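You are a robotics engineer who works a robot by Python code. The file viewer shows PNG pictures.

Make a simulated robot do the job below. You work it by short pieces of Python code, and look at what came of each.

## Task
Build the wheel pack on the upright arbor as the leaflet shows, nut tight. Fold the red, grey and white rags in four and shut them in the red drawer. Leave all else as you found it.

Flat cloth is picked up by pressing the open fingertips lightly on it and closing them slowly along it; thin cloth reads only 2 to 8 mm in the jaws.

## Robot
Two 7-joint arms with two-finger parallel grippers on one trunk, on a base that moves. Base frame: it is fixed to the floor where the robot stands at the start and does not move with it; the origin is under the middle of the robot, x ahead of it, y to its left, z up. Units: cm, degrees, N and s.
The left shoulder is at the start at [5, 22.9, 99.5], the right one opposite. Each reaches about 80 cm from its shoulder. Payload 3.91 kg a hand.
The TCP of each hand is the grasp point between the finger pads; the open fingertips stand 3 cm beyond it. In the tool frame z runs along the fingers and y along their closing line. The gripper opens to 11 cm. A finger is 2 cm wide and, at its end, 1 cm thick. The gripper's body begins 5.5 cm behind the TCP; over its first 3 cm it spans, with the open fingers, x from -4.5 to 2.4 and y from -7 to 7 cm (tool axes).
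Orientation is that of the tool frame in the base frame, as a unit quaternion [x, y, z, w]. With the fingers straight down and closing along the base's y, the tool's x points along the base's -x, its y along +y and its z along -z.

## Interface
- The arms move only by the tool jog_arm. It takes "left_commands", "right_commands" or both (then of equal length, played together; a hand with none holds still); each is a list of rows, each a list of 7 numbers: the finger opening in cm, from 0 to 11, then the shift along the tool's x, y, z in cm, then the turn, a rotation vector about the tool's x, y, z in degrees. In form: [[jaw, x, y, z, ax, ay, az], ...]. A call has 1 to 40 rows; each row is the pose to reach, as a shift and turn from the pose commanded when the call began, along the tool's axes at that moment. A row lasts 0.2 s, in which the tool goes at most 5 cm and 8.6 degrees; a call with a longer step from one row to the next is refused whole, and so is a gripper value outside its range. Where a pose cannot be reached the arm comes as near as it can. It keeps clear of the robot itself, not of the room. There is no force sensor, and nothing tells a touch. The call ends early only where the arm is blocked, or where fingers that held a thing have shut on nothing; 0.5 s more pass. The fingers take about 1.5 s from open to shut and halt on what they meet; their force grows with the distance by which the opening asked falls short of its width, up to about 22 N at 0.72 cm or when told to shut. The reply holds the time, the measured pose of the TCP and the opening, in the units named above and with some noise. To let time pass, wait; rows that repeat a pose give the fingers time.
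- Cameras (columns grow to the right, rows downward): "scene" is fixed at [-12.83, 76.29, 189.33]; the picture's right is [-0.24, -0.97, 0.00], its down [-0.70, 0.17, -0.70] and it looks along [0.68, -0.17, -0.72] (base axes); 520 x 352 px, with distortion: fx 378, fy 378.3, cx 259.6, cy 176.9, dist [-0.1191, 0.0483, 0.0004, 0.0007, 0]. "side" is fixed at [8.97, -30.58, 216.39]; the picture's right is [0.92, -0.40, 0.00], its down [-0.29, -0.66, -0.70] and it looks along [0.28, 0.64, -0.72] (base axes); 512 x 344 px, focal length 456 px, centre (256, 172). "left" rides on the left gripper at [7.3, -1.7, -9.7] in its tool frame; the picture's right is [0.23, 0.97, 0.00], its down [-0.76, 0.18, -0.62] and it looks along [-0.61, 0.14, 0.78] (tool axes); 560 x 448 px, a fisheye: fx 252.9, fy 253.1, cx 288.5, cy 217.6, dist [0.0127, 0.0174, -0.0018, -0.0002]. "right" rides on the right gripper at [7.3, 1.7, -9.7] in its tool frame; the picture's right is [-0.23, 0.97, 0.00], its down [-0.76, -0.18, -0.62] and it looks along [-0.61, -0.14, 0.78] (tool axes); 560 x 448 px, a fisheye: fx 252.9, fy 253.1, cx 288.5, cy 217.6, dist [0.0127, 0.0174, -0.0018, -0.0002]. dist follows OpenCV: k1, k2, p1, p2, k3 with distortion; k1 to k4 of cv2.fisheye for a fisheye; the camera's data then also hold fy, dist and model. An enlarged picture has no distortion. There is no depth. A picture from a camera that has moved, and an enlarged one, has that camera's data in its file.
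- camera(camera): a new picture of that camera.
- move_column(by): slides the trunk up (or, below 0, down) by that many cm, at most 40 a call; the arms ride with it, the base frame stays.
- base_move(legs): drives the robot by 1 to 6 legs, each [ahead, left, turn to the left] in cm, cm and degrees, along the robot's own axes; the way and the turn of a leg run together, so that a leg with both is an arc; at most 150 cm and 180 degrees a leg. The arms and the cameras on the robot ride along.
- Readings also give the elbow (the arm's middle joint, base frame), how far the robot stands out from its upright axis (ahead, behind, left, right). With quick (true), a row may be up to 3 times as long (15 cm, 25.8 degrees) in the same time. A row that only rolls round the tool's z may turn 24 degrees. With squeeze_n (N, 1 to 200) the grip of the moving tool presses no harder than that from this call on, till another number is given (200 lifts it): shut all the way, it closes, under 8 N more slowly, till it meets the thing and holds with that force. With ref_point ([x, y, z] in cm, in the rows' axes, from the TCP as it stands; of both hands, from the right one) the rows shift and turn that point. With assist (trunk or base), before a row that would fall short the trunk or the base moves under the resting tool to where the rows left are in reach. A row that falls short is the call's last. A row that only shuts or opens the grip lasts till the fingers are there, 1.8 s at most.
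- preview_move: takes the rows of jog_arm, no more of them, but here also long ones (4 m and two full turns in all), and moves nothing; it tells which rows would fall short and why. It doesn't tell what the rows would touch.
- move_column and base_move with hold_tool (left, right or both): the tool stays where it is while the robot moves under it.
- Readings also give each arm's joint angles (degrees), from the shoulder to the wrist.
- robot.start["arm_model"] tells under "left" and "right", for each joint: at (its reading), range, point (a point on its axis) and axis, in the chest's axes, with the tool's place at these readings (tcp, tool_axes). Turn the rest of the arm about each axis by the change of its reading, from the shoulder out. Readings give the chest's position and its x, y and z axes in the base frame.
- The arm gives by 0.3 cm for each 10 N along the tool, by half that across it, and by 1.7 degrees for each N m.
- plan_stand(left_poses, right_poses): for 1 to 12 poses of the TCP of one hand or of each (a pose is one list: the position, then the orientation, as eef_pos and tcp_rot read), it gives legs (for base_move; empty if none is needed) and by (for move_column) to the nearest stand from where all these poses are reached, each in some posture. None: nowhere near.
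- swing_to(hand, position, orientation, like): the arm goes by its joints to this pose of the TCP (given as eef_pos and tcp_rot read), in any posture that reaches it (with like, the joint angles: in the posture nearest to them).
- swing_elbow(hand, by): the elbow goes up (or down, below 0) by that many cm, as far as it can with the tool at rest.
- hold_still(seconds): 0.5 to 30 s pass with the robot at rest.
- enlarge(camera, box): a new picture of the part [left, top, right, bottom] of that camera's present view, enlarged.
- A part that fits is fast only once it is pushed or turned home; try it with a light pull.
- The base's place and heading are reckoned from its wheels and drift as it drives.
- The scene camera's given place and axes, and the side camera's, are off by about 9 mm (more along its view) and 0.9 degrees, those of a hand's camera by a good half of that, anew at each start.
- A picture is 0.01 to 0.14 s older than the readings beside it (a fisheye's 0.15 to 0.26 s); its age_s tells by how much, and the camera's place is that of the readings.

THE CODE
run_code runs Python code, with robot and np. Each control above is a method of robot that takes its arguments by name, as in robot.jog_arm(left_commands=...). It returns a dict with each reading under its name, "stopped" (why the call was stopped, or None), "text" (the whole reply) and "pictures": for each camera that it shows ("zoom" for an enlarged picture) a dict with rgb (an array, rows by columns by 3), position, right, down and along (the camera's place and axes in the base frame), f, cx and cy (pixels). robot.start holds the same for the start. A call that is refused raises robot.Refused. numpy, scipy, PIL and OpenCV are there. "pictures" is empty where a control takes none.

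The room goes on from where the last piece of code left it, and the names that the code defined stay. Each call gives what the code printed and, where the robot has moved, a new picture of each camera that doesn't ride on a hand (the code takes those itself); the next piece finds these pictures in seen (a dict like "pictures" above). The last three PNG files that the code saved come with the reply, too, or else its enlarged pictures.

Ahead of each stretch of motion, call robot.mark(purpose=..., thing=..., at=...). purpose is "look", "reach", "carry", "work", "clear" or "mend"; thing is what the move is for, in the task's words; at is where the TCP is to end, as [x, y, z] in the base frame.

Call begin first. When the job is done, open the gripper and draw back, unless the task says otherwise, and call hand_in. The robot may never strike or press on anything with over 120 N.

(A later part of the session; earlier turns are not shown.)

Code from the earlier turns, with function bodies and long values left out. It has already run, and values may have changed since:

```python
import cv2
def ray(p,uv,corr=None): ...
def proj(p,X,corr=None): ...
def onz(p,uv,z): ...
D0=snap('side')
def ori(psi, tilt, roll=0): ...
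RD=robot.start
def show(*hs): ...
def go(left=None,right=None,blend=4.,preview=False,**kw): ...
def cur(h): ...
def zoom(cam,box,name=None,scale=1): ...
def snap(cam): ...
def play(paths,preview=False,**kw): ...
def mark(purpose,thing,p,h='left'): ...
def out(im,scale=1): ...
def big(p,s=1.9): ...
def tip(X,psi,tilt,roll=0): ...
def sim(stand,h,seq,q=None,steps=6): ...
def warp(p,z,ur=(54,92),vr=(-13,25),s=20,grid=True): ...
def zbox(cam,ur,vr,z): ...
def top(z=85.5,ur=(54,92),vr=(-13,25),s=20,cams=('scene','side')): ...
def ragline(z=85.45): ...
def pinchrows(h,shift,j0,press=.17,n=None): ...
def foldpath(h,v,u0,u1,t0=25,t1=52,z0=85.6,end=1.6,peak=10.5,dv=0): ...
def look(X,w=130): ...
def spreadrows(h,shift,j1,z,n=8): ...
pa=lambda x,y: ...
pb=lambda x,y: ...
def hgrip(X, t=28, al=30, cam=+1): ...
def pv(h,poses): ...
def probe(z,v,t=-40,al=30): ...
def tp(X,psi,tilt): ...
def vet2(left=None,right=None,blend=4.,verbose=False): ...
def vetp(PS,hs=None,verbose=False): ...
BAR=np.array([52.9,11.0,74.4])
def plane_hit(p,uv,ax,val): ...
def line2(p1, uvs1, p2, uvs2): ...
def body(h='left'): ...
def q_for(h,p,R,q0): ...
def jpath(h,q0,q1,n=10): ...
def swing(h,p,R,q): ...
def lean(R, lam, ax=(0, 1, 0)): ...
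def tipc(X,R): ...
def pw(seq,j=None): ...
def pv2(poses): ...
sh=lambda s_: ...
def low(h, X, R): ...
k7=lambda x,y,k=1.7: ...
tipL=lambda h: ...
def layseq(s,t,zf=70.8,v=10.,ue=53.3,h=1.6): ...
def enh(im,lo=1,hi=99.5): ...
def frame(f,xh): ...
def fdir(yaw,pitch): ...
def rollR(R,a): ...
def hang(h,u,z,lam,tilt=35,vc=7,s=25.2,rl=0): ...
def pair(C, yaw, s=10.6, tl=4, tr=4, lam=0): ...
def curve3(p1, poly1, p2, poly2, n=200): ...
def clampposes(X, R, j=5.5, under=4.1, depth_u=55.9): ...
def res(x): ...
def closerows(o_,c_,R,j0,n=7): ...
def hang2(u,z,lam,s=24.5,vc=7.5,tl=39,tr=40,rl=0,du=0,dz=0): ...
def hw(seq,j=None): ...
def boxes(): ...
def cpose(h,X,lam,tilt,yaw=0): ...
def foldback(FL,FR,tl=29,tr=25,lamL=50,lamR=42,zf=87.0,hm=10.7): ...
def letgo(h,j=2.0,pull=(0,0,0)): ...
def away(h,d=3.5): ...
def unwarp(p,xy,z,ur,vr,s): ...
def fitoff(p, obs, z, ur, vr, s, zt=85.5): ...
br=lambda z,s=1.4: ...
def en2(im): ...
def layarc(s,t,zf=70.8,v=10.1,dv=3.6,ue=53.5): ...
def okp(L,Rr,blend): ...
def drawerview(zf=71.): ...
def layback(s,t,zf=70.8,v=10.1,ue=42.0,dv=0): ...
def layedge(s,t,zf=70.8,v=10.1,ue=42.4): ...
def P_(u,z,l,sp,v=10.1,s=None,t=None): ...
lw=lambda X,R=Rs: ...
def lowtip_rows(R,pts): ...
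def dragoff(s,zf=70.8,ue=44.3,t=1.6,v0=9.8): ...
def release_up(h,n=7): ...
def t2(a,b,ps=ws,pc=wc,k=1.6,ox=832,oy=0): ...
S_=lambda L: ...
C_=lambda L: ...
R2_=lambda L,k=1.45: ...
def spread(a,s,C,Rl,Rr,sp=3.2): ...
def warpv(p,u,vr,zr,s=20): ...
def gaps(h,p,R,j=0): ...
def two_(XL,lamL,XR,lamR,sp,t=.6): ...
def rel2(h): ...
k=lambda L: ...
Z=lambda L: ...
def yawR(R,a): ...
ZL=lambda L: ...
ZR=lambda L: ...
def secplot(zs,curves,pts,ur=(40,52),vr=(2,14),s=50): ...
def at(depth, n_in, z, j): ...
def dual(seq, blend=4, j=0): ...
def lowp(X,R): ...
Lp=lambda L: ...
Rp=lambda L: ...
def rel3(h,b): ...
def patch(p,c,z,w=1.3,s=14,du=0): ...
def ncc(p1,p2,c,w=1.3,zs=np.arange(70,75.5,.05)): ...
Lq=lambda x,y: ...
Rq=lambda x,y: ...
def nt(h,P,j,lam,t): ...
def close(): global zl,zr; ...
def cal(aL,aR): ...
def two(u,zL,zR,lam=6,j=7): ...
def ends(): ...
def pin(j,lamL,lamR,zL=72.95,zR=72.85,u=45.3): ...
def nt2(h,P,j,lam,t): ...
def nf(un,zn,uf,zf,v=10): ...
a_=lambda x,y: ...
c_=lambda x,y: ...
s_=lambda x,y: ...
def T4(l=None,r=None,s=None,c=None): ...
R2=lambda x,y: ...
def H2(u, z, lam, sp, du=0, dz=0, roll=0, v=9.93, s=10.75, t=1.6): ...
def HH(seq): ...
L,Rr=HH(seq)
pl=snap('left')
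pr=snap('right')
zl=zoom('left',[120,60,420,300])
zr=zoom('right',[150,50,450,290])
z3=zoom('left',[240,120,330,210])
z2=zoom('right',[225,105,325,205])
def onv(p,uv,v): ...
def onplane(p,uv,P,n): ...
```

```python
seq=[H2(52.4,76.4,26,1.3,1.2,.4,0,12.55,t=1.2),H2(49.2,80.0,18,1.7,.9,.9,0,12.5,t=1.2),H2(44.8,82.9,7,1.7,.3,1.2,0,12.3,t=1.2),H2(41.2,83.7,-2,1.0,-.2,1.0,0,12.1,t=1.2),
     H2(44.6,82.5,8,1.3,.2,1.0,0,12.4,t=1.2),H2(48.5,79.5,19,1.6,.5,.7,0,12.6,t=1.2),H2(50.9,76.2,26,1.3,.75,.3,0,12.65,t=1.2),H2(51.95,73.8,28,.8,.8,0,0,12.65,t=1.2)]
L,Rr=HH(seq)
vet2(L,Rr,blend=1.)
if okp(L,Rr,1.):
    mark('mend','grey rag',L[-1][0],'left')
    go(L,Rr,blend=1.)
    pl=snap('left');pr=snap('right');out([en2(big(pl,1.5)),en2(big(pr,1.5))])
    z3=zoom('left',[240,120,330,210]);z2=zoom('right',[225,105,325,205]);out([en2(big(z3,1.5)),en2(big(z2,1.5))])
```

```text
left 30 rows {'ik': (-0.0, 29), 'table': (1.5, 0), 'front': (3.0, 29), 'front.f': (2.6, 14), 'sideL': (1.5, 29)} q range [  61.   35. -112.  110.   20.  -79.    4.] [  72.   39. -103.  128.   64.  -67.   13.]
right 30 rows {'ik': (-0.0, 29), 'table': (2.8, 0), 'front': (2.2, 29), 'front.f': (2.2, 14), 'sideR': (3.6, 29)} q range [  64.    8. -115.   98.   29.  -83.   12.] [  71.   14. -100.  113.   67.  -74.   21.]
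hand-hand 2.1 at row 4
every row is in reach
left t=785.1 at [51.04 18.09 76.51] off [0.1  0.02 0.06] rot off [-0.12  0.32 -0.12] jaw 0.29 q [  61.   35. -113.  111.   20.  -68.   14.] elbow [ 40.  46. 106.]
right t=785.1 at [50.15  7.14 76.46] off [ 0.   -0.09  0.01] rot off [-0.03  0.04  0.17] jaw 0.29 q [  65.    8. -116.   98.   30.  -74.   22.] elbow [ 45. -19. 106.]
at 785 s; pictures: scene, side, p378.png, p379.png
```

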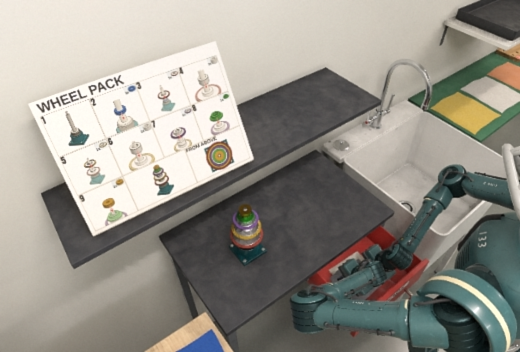

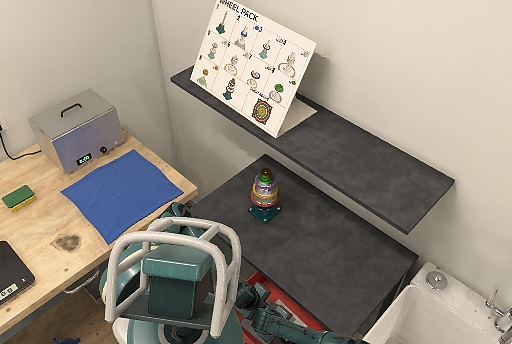

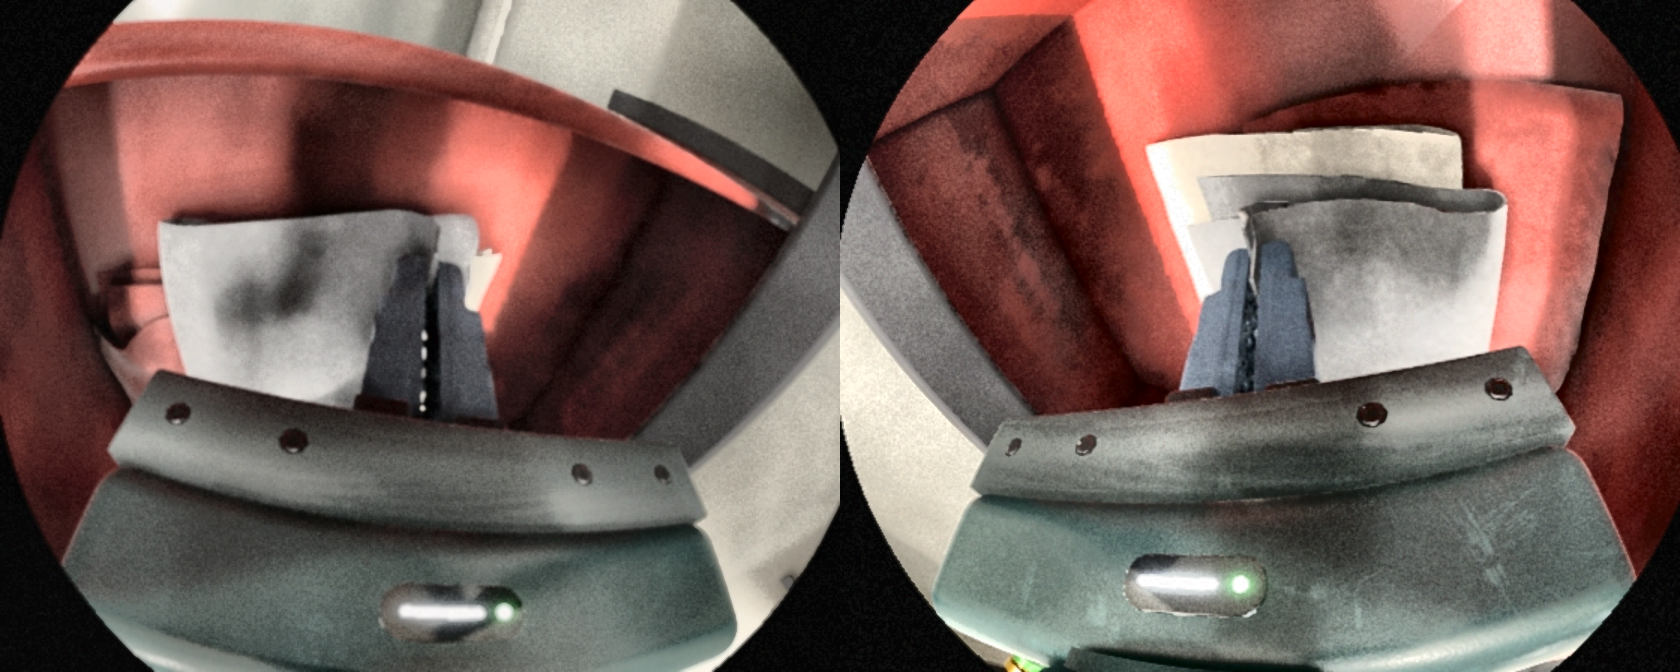

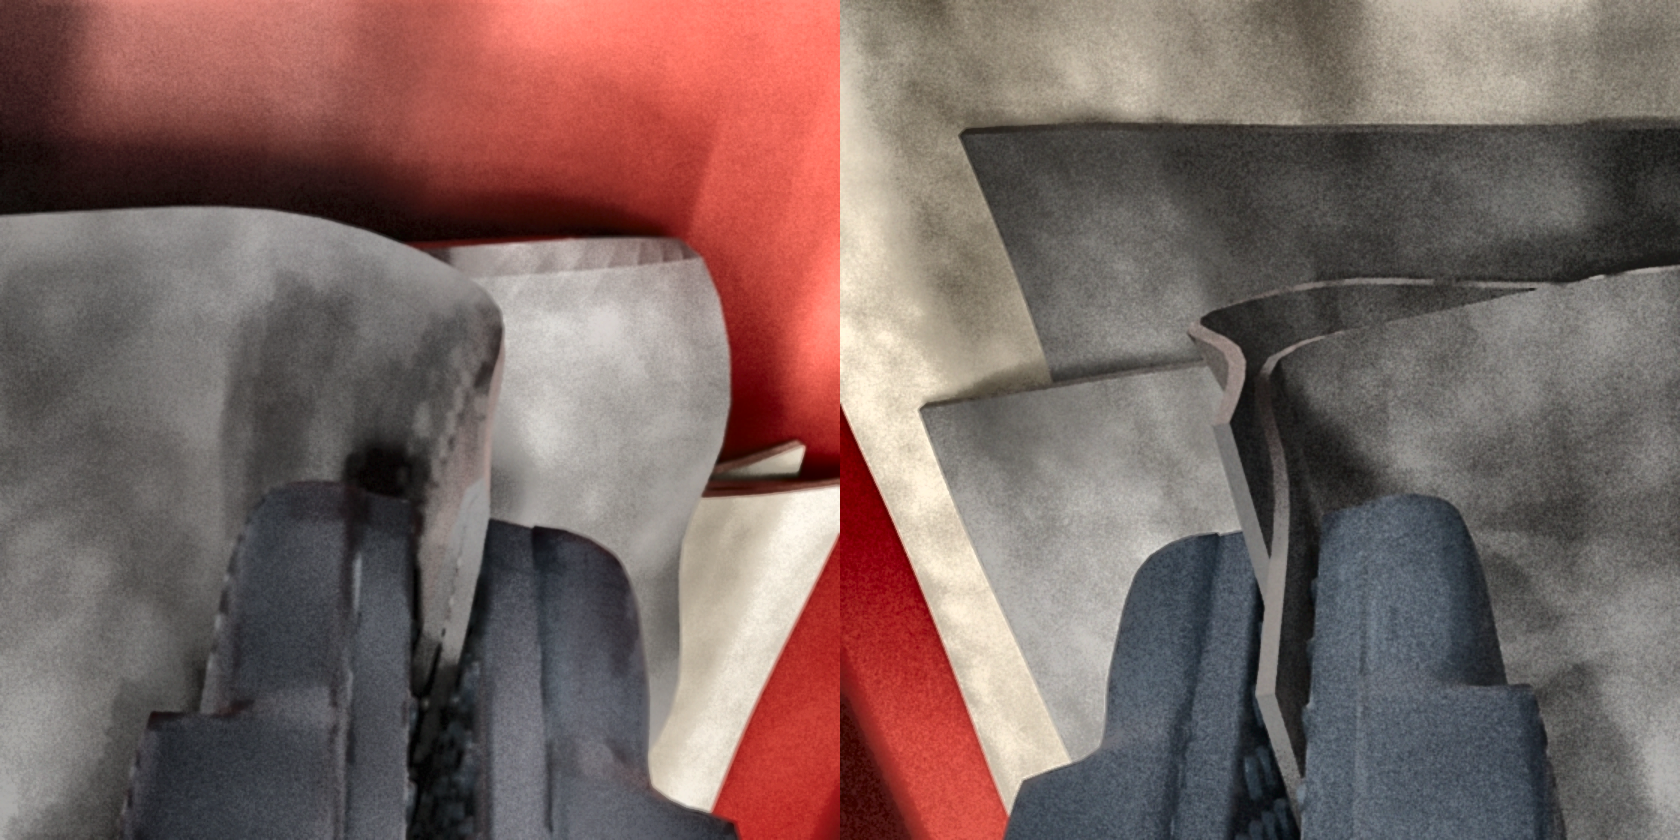

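```python
print('hingeL',onz(pl,Lq(160,224),72.5).round(1),'hingeR',onz(pr,Rq(1507,202),72.6).round(1))
vl=tipL('left')[1];vr_=tipL('right')[1]
PR_=[(51.55,73.85,1.2,28),(51.75,74.15,2.0,28),(52.3,74.7,2.4,29),(52.9,75.4,2.4,31),(53.4,76.2,2.4,33.5),(53.6,77.4,2.4,35),(53.2,79.3,2.4,35),(52.3,81.8,2.4,34),(51,84.6,2.4,32),(49.5,87.2,2.4,30),(48.3,89,2.4,28)]
PL_=[(52.35,73.85,1.2,28),(52.5,74.15,2.0,28),(52.85,74.7,2.4,29),(53.2,75.4,2.4,31),(53.45,76.2,2.4,33.5),(53.6,77.4,2.4,35),(53.2,79.3,2.4,35),(52.3,81.8,2.4,34),(51,84.6,2.4,32),(49.5,87.2,2.4,30),(48.3,89,2.4,28)]
PS={'left':[nt('left',(u,vl+max(0,z-77)*.08,z),j,l,1.2) for u,z,j,l in PL_],'right':[nt('right',(u,vr_-max(0,z-77)*.25,z),j,l,1.2) for u,z,j,l in PR_]}
vetp(PS)
print([gaps('left',*w)['table'] for w in PS['left']])
play(PS,preview=True)
```

```text
hingeL [43.3 20.3 72.5] hingeR [43.1  4.8 72.6]
left 11 rows {'ik': (-0.0, 10), 'table': (1.9, 2), 'table.f': (1.1, 7), 'front': (3.6, 0), 'sideL': (1.8, 0)} q range [  62.   35. -113.  110.   15.  -86.   12.] [  76.   43. -104.  137.   37.  -68.   15.]
right 11 rows {'ik': (-0.0, 10), 'table': (2.4, 3), 'table.f': (1.1, 7), 'front': (2.8, 0), 'sideR': (3.8, 0)} q range [  65.    8. -116.   98.   27.  -91.   20.] [  80.   17. -104.  124.   45.  -74.   23.]
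hand-hand 2.0 at row 4
[np.float64(2.7), np.float64(2.2), np.float64(1.9), np.float64(2.1), np.float64(2.5), np.float64(2.3), np.float64(1.2), np.float64(1.1), np.float64(2.7), np.float64(5.4), np.float64(7.4)]
every row is in reach
at 785 s; pictures: scene, side
```

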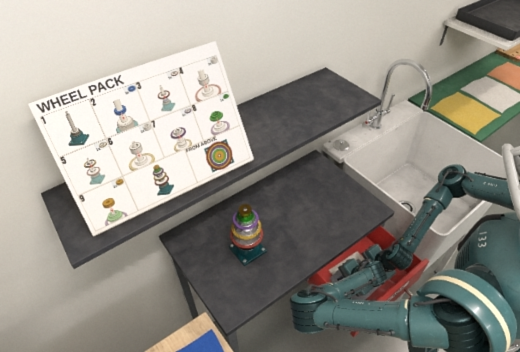

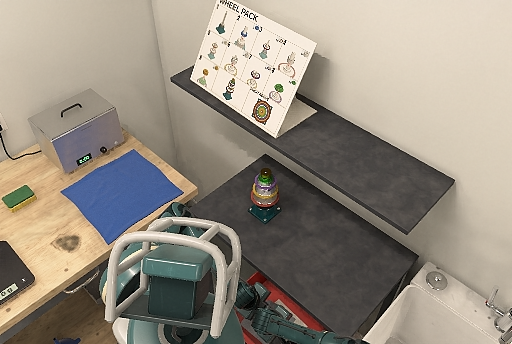

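```python
tail=[(52.7,79.2,2.4,35),(51.5,81.7,2.4,34),(50.3,84.4,2.4,32),(49.2,87,2.4,30),(48.3,88.8,2.4,28)]
PR_=[(51.4,73.95,1.8,28),(51.75,74.3,2.2,28),(52.3,74.8,2.4,29),(52.9,75.45,2.4,31),(53.35,76.2,2.4,33.5),(53.45,77.4,2.4,35)]+tail
PL_=[(52.15,73.95,1.8,28),(52.45,74.3,2.2,28),(52.85,74.8,2.4,29),(53.2,75.45,2.4,31),(53.45,76.2,2.4,33.5),(53.45,77.4,2.4,35)]+tail
PS={'left':[(*cur('left'),1.3)]+[nt('left',(u,vl+max(0,z-77)*.08,z),j,l,1.2) for u,z,j,l in PL_],'right':[(*cur('right'),1.3)]+[nt('right',(u,vr_-max(0,z-77)*.25,z),j,l,1.2) for u,z,j,l in PR_]}
vetp(PS)
mark('clear','grey rag',PS['left'][-1][0],'left')
play(PS);show('left','right')
pl=snap('left');pr=snap('right');out([en2(big(pl,1.5)),en2(big(pr,1.5))])
drawerview(72.6)
```

```text
left 12 rows {'ik': (-0.0, 11), 'table': (1.9, 3), 'table.f': (1.5, 7), 'front': (3.0, 0), 'sideL': (1.5, 0)} q range [  61.   35. -113.  111.   15.  -86.   12.] [  76.   43. -104.  137.   37.  -68.   15.]
right 12 rows {'ik': (-0.0, 11), 'table': (2.4, 4), 'table.f': (1.5, 7), 'front': (2.2, 0), 'sideR': (3.6, 0)} q range [  65.    8. -116.   98.   27.  -91.   20.] [  79.   17. -104.  124.   45.  -74.   23.]
hand-hand 2.0 at row 5
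left t=788.2 at [48.06 19.05 92.09] off [0.11 0.04 0.08] rot off [-0.02  0.12  0.01] jaw 2.47 q [  75.   43. -104.  137.   37.  -86.   11.] elbow [ 40.  49. 113.]
right t=788.2 at [48.    4.24 92.08] off [ 0.05 -0.03  0.07] rot off [ 0.04 -0.08  0.12] jaw 2.47 q [  79.   17. -104.  124.   45.  -91.   21.] elbow [ 47. -24. 114.]
at 788 s; pictures: scene, side, p380.png, p381.png
```

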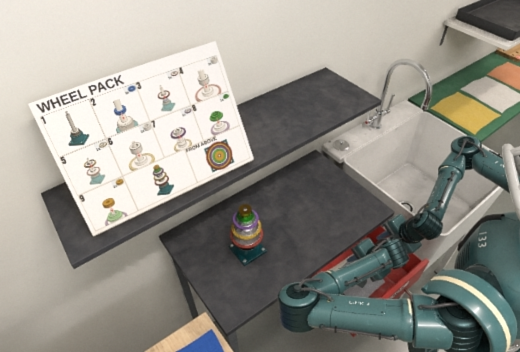

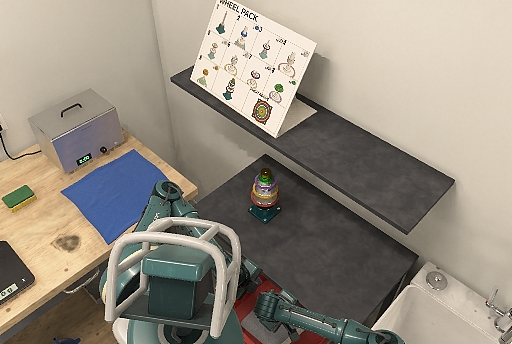

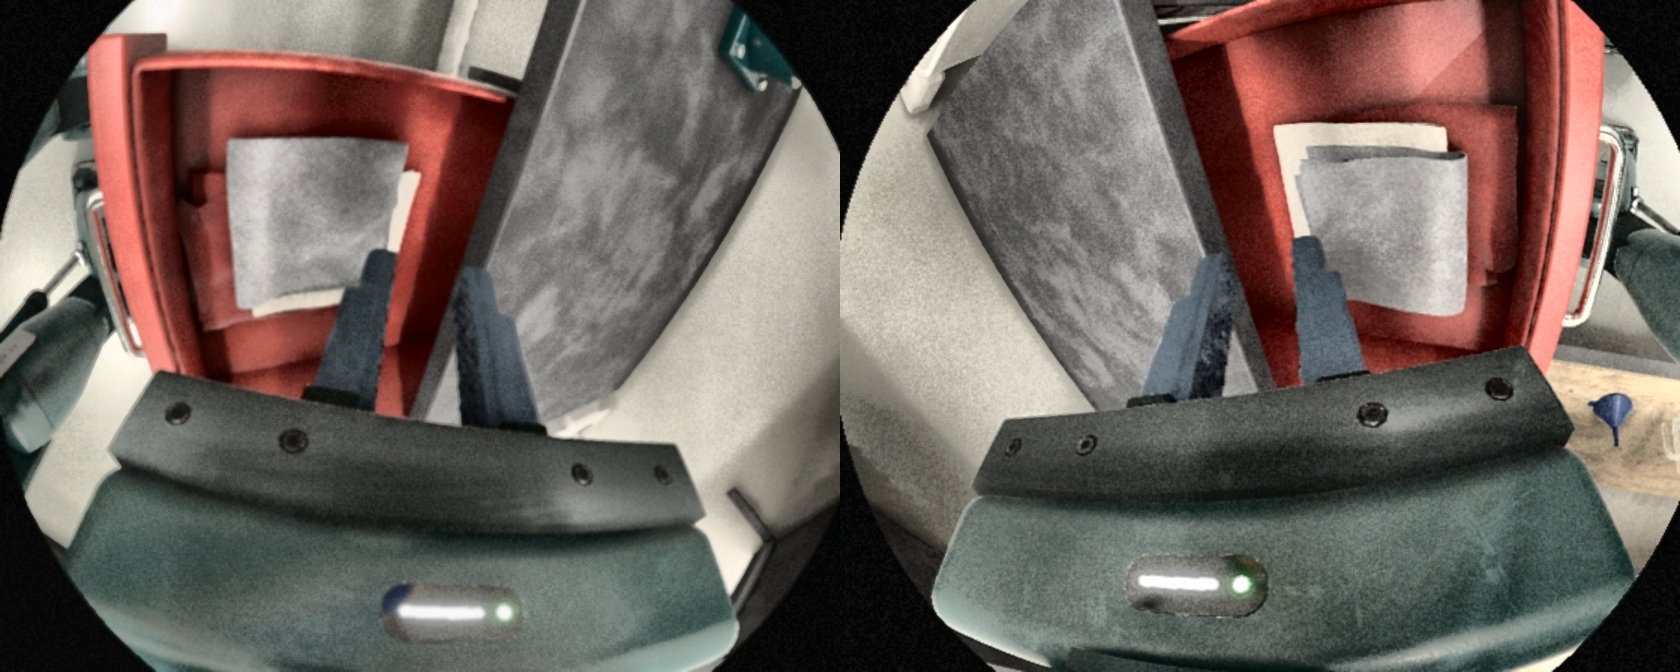

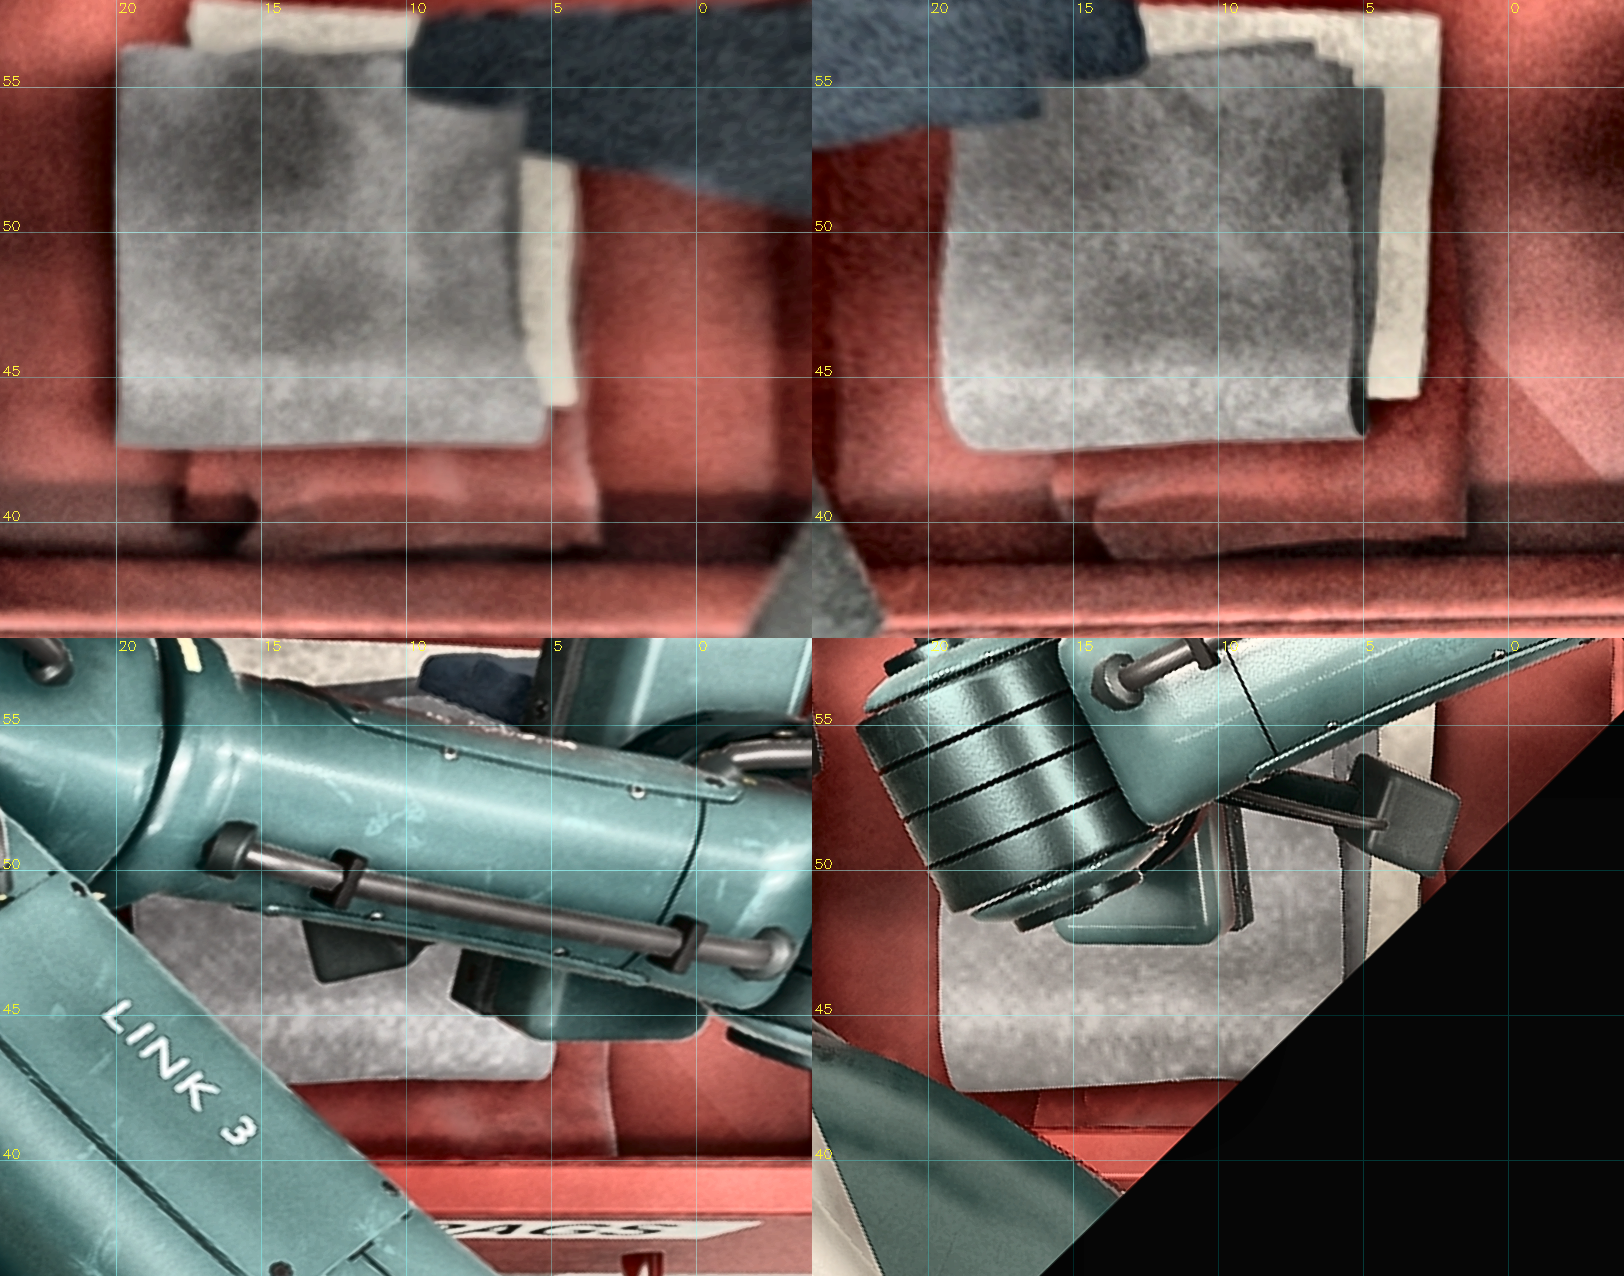

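```python
zl=zoom('left',[95,70,305,240]);zr=zoom('right',[265,55,475,225]);out([en2(big(zl,1.5)),en2(big(zr,1.5))])
def PH(h,u,v,z,lam,t=1.2,j=0,sp=2.): return (*tipc((u,v,z),lean(ori(-90 if h=='left' else 90,t),lam)),j,sp)
for h,v,lam in(('left',20,10),('left',22,15),('left',19,20),('right',2,10),('right',-2,15),('right',0,20)):
    w=[PH(h,41,v,88,lam+6),PH(h,34.6,v,85.5,lam),PH(h,34.6,v,79.8,lam)]
    print(h,v,lam);okp(w if h=='left' else None,w if h=='right' else None,2.)
print({k:RD[k] for k in RD if 'stand' in k or 'base' in k or 'out' in k})
```

```text
left 20 10
left hand would fall short: row 5, 6, 7, 8, 9 (row 5: joint 4 at its end (1 is at the shoulder); short by 0.9 cm and 1.0 degrees; another posture of the arm reaches the last pose; with assist the robot looks for a place from which the rows are in reach)
left 22 15
left hand would fall short: row 4, 5, 6, 7, 8, 9, 10, 11 (row 4: joint 4 at its end (1 is at the shoulder); short by 1.5 cm and 1.0 degrees; another posture of the arm reaches the last pose; with assist the robot looks for a place from which the rows are in reach)
left 19 20
left hand would fall short: row 4, 5, 6, 7, 8, 9, 10, 11, 12 (row 4: joint 4 at its end (1 is at the shoulder); short by 1.1 cm and 0.0 degrees; the last pose is in reach with the trunk moved by 5.0 cm; with assist the robot looks for a place from which the rows are in reach)
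right 2 10
every row is in reach
right -2 15
right hand would fall short: row 11, 12, 13 (row 11: the arm would meet the robot's body; short by 2.0 cm and 0.0 degrees; another posture of the arm reaches the last pose; with assist the robot looks for a place from which the rows are in reach)
right 0 20
right hand would fall short: row 8, 9, 10, 11, 12 (row 8: the arm would meet the robot's body; short by 1.9 cm and 2.0 degrees; the last pose is in reach with the trunk moved by 5.0 cm; with assist the robot looks for a place from which the rows are in reach)
{"left joints allow a turn about the tool's z of": [220.0, -240.0], "right joints allow a turn about the tool's z of": [210.0, -230.0], 'stands out': [41.0, 30.0, 49.0, 36.0]}
at 788 s; pictures: scene, side, p382.png
```

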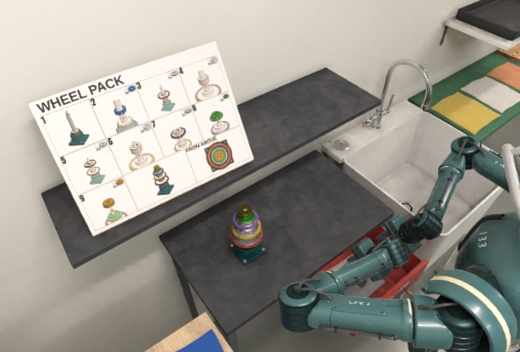

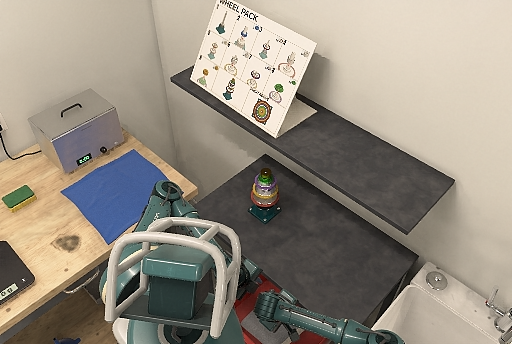

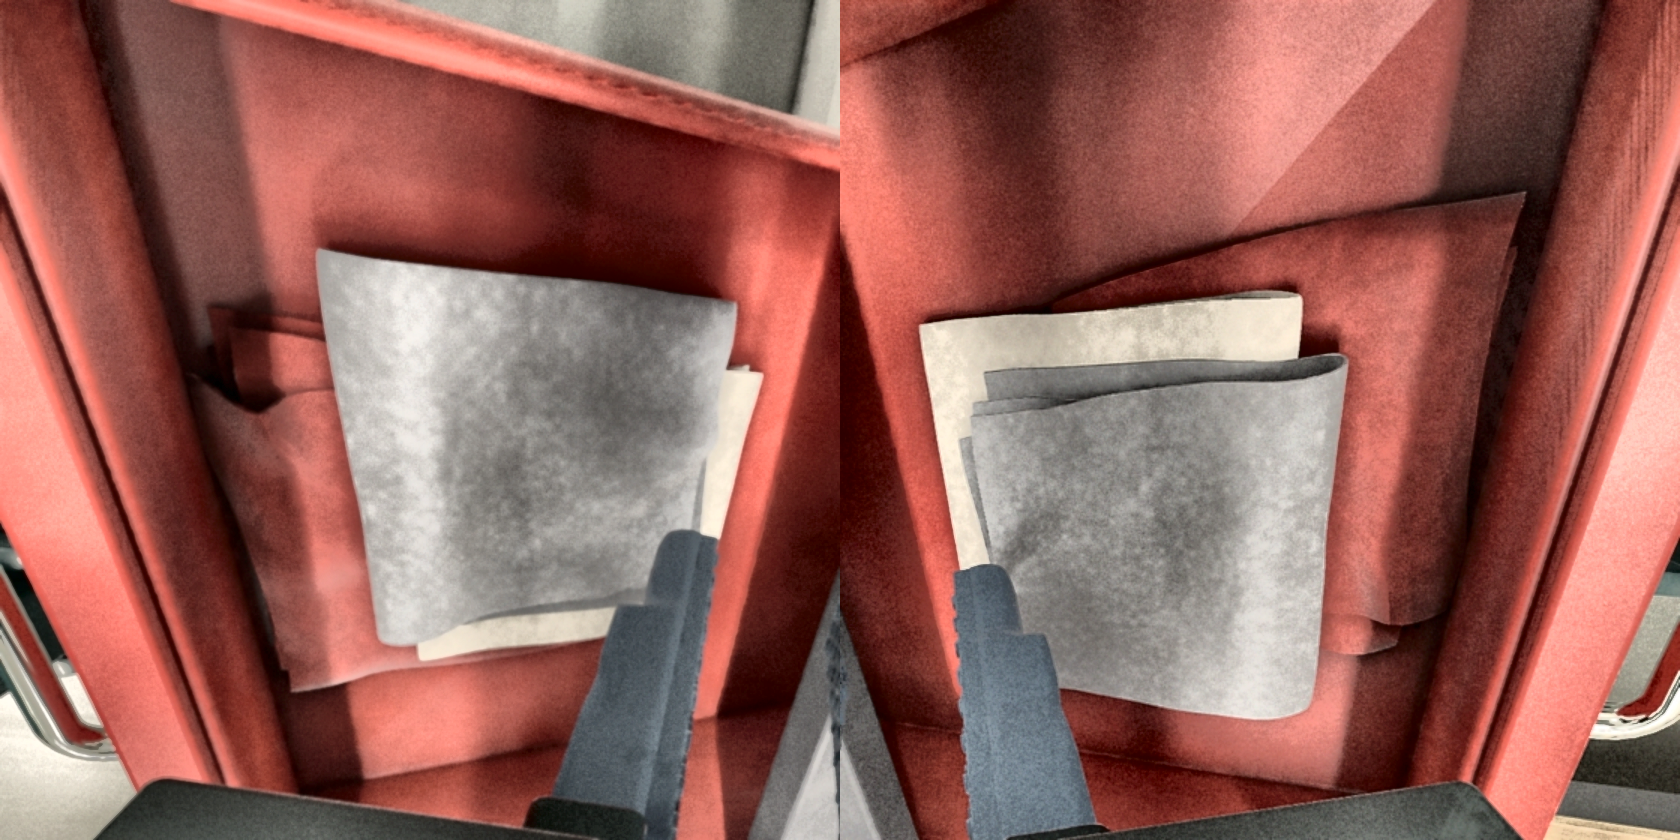

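```python
print(BAR)
w1=[PH('right',42,2.8,88.3,17,j=0,sp=2.6),PH('right',34.5,2,86,10,sp=2.4),PH('right',34.5,2,79.8,10,sp=1.8)]
wl=[(*tipc((49,28,97),lean(ori(-90,1.2),16)),8,1.6)]
vet2(wl,w1,blend=3.);print(okp(wl,w1,3.))
w2=[PH('right',36.5,2,79.8,12,sp=.8),PH('right',43,2,79.8,22,sp=1.8),PH('right',50,2,79.8,37,sp=1.8),PH('right',54.2,2,79.8,44,sp=1.2),PH('right',55.9,2,79.8,45,sp=.45)]
print(okp(None,w1+w2,1.))
for w in w2: print(gaps('right',*w[:3]))
```

```text
[52.9 11.  74.4]
left 11 rows {'ik': (-0.0, 10)} q range [  76.   44. -103.  138.   39.  -86.  -13.] [ 89.  66. -94. 140.  70. -81.  10.]
right 11 rows {'ik': (-0.0, 10), 'front.f': (0.7, 9)} q range [  64.   17. -114.  125.   41.  -94.   22.] [  79.   18. -103.  136.   52.  -88.   33.]
hand-hand 6.8 at row 0
every row is in reach
True
every row is in reach
True
{'table': np.float64(16.8), 'front': np.float64(0.0), 'sideL': np.float64(20.6), 'sideR': np.float64(6.0)}
{'table': np.float64(12.4), 'front': np.float64(2.1), 'sideL': np.float64(19.9), 'sideR': np.float64(6.0)}
{'table': np.float64(5.8), 'front': np.float64(2.3), 'sideL': np.float64(19.4), 'sideR': np.float64(4.8)}
{'table': np.float64(2.4), 'front': np.float64(4.2), 'sideL': np.float64(19.2), 'sideR': np.float64(4.5)}
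{'table': np.float64(1.9), 'front': np.float64(5.2), 'sideL': np.float64(19.2), 'sideR': np.float64(4.4)}
at 788 s; pictures: scene, side
```

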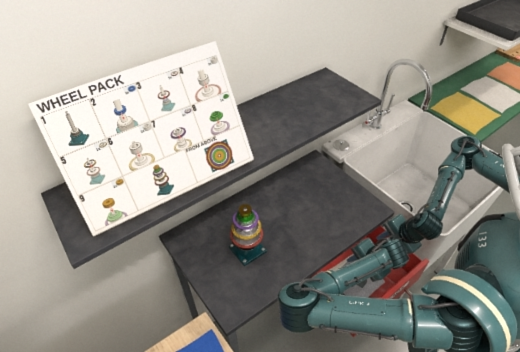

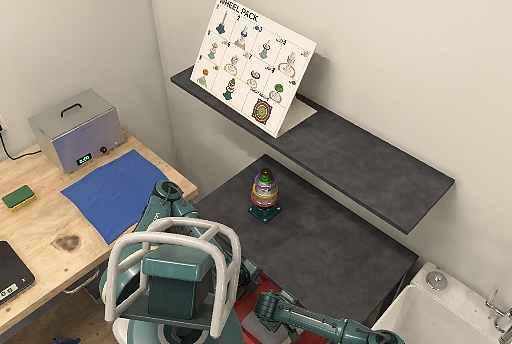

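```python
im=big(pr,1.5).copy()
for u,c in((36.6,(0,255,0)),(38.2,(0,255,255))):
    for v in np.arange(-6,26,1.):
        x,y=proj(pr,(u,v,82.3))[0]*1.5;cv2.circle(im,(int(x),int(y)),2,c,-1)
for v in np.arange(4,16,1.):
    x,y=proj(pr,(32.9,v,74.4))[0]*1.5;cv2.circle(im,(int(x),int(y)),2,(0,0,255),-1)
im2=big(pl,1.5).copy()
for u,c in((36.6,(0,255,0)),(38.2,(0,255,255))):
    for v in np.arange(-6,26,1.):
        x,y=proj(pl,(u,v,82.3))[0]*1.5;cv2.circle(im2,(int(x),int(y)),2,c,-1)
out([cv2.resize(im2[0:420,0:420],None,fx=2,fy=2,interpolation=cv2.INTER_CUBIC),cv2.resize(im[0:420,420:840],None,fx=2,fy=2,interpolation=cv2.INTER_CUBIC)])
```

```text
at 788 s; pictures: p383.png
```

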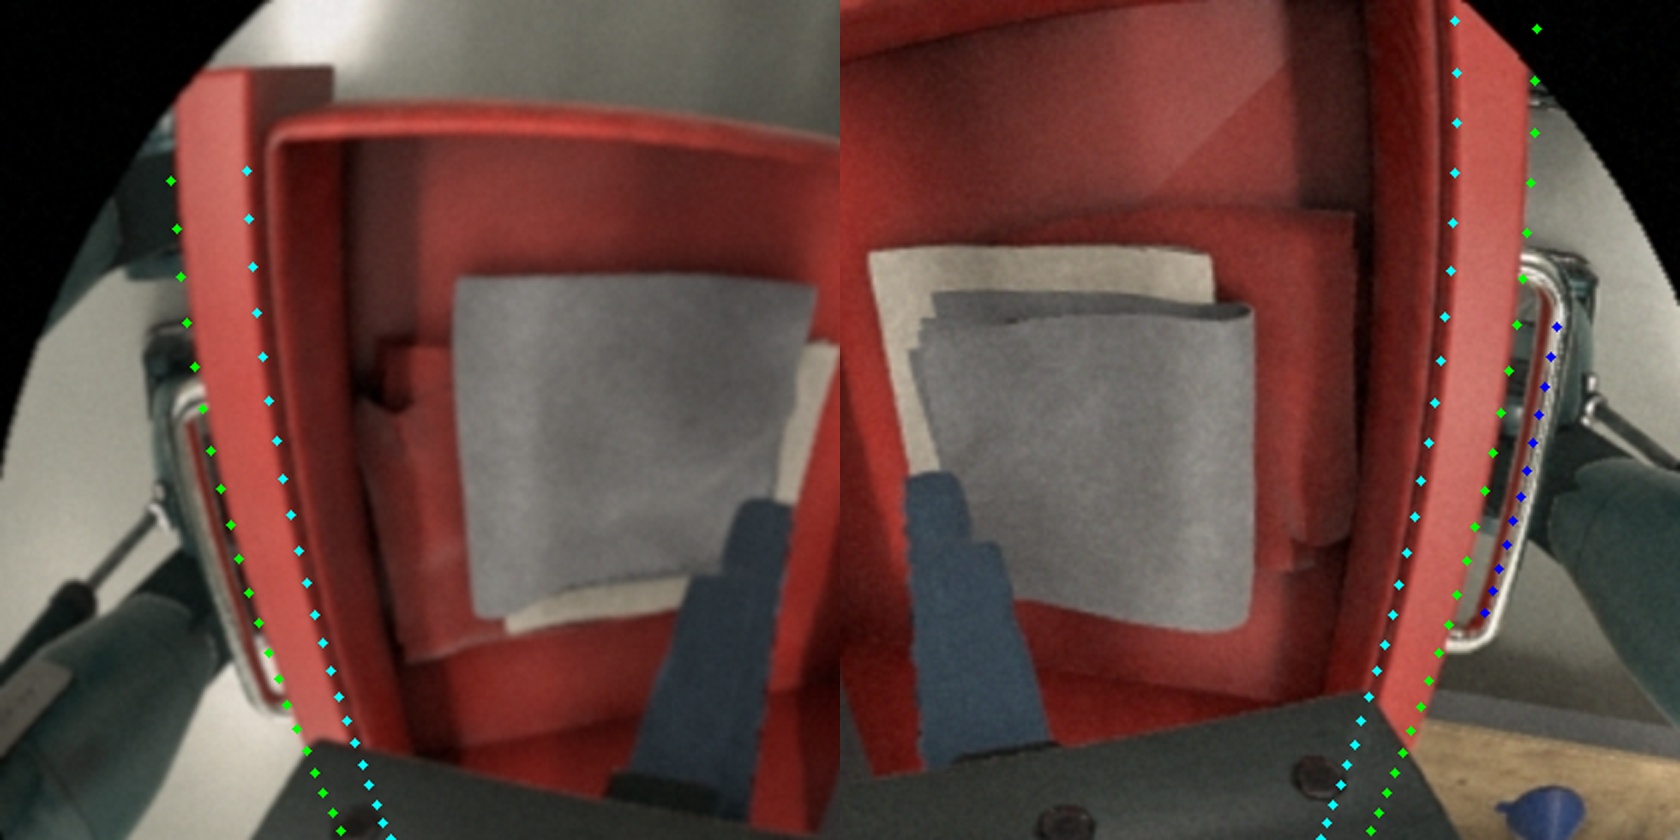

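```python
mark('reach','red drawer',w1[-1][0],'right')
ok=go(wl,w1,blend=3.)
if ok:
    w2[-1]=PH('right',55.7,2,79.8,45,sp=.45)
    mark('work','red drawer',w2[-1][0],'right')
    go(None,w2,blend=1.)
    pr=snap('right');pl=snap('left');out([en2(big(pl,1.5)),en2(big(pr,1.5))])
    look((56,8,81),110)
```

```text
left t=790.8 at [48.26 28.04 99.99] off [ 0.09 -0.03  0.11] rot off [ 0.09  0.11 -0.11] jaw 8.02 q [ 89.  66. -94. 139.  71. -82. -14.] elbow [ 32.  57. 120.]
right t=790.8 at [34.03  1.87 82.76] off [ 0.05 -0.06  0.01] rot off [-0.15  0.1   0.08] jaw 0.0 q [  64.   17. -114.  130.   41.  -88.   31.] elbow [ 44. -24. 106.]
right t=794.8 at [53.4   1.96 81.86] off [-0.18  0.03 -0.06] rot off [0.05 0.47 0.35] jaw 0.0 q [  71.   17. -120.  110.   14.  -82.   28.] elbow [ 45. -24. 109.]
at 795 s; pictures: scene, side, p384.png, p385.png
```

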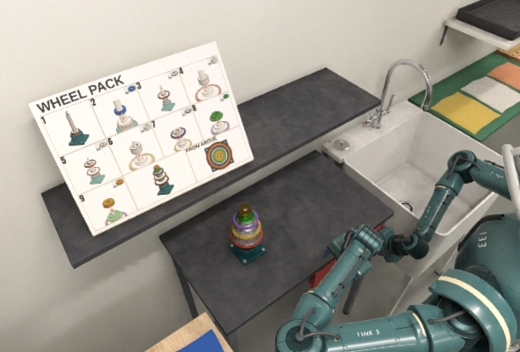

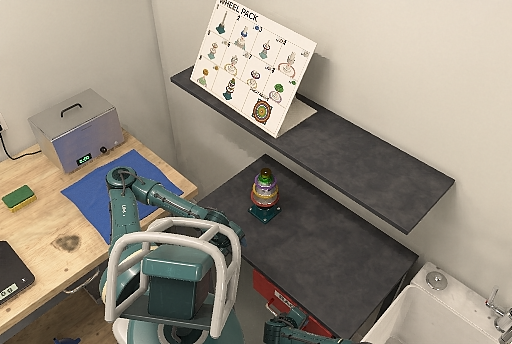

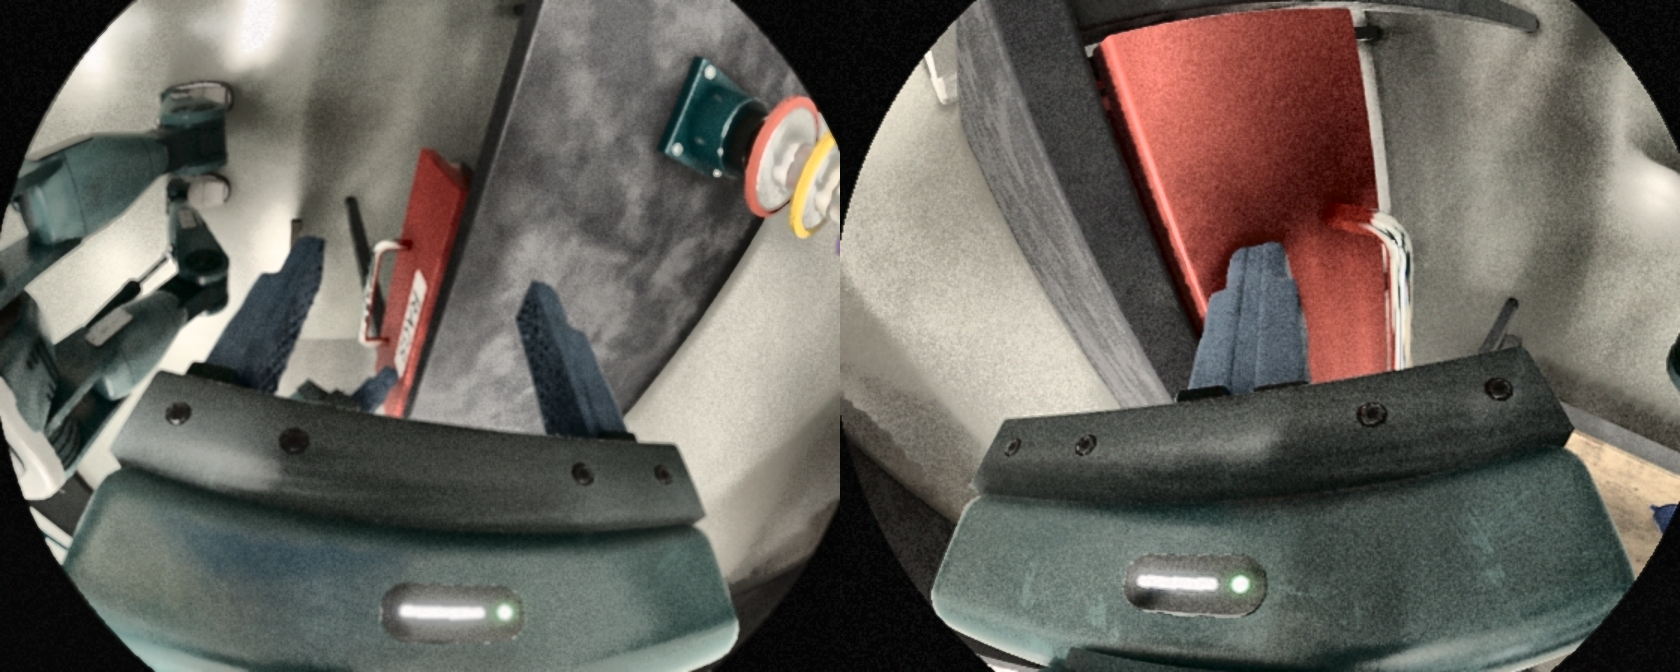

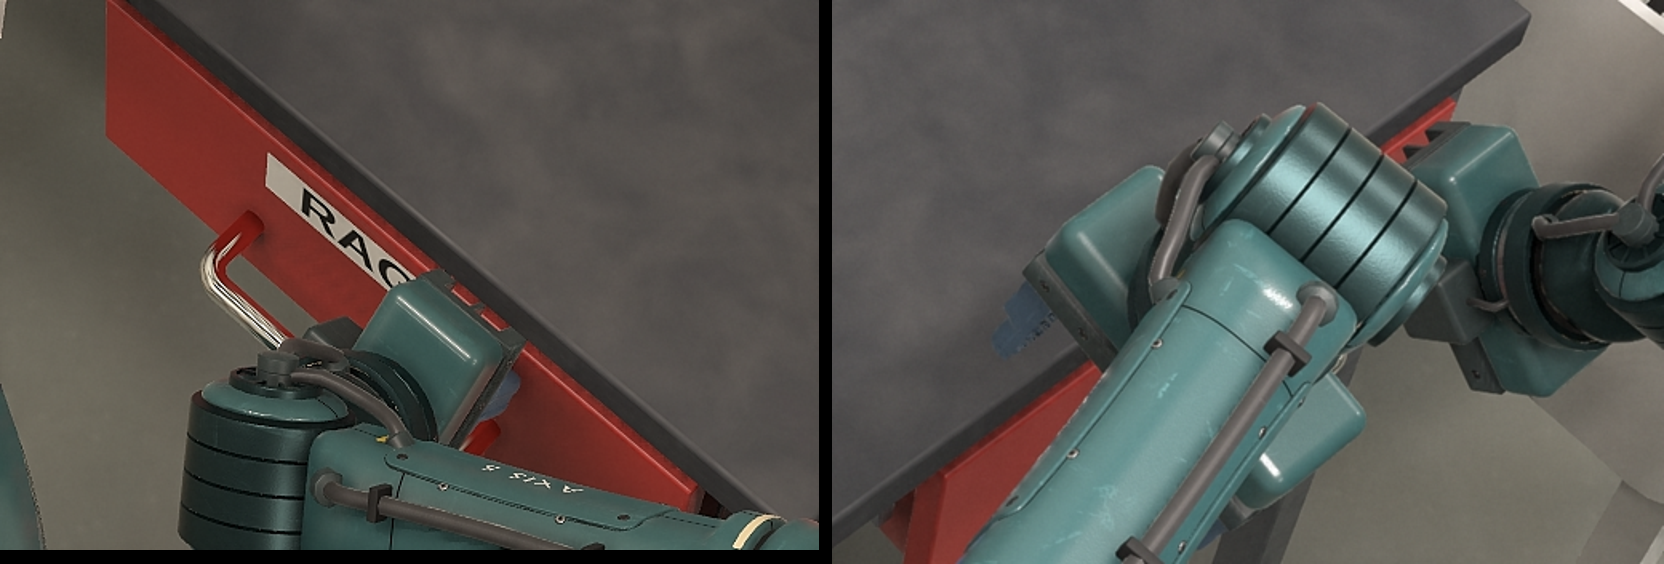

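```python
def cmp_(cam,box,s=8):
    a=robot.start['pictures'][cam]['rgb'];b=snap(cam)['rgb'];x0,y0,x1,y1=box
    f=lambda im:cv2.resize(im[y0:y1,x0:x1],None,fx=s,fy=s,interpolation=cv2.INTER_CUBIC)
    return f(a),f(b)
a,b=cmp_('side',(240,258,350,344),7);c,d=cmp_('scene',(295,215,405,301),7)
out([a,b,c,d])
```

```text
at 795 s; pictures: p386.png
```

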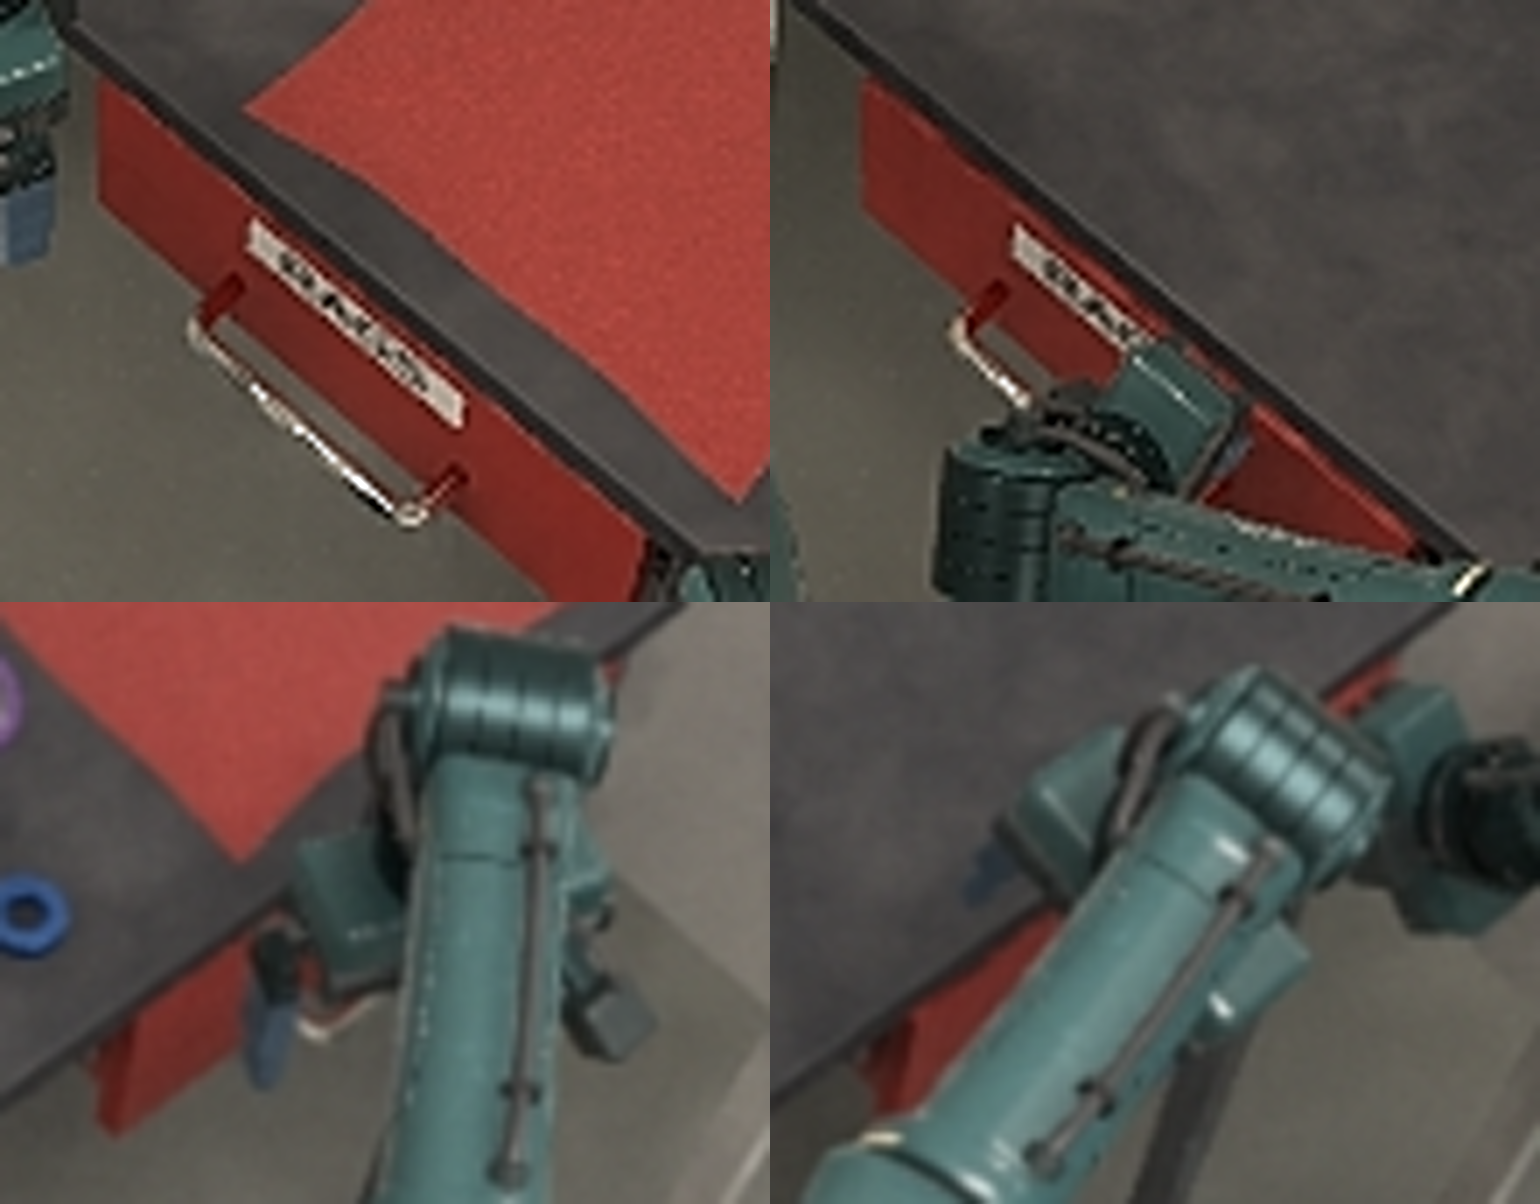

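```python
play({'right':[PH('right',u,2,79.8,45)[:3] for u in(56.05,56.35,56.55)]});show('right')
a,b=cmp_('side',(240,258,350,344),7);out([a,b])
def shift_(cam,box):
    x0,y0,x1,y1=box;g=lambda im:cv2.resize(cv2.cvtColor(im,cv2.COLOR_RGB2GRAY),None,fx=8,fy=8,interpolation=cv2.INTER_CUBIC).astype(np.float32)
    A=g(robot.start['pictures'][cam]['rgb']);Bm=np.mean([g(snap(cam)['rgb']) for _ in range(2)],0).astype(np.float32)
    t=A[y0*8:y1*8,x0*8:x1*8];r=cv2.matchTemplate(Bm[y0*8-24:y1*8+24,x0*8-24:x1*8+24],t,cv2.TM_CCOEFF_NORMED);_,m,_,l=cv2.minMaxLoc(r);return (np.array(l)-24)/8,round(m,3)
print(shift_('side',(265,295,279,312)),proj(D0,[(56.6,17,76),(55.6,17,76)]))
```

```text
right t=795.5 at [53.82  1.98 81.86] off [-0.61  0.04 -0.06] rot off [-0.    0.74  0.4 ] jaw 0.0 q [  71.   17. -120.  110.   14.  -81.   28.] elbow [ 46. -24. 109.]
(array([ 0.  , -0.12]), 0.903) [[274.05 295.27]
 [272.06 297.2 ]]
at 796 s; pictures: scene, side, p387.png
```

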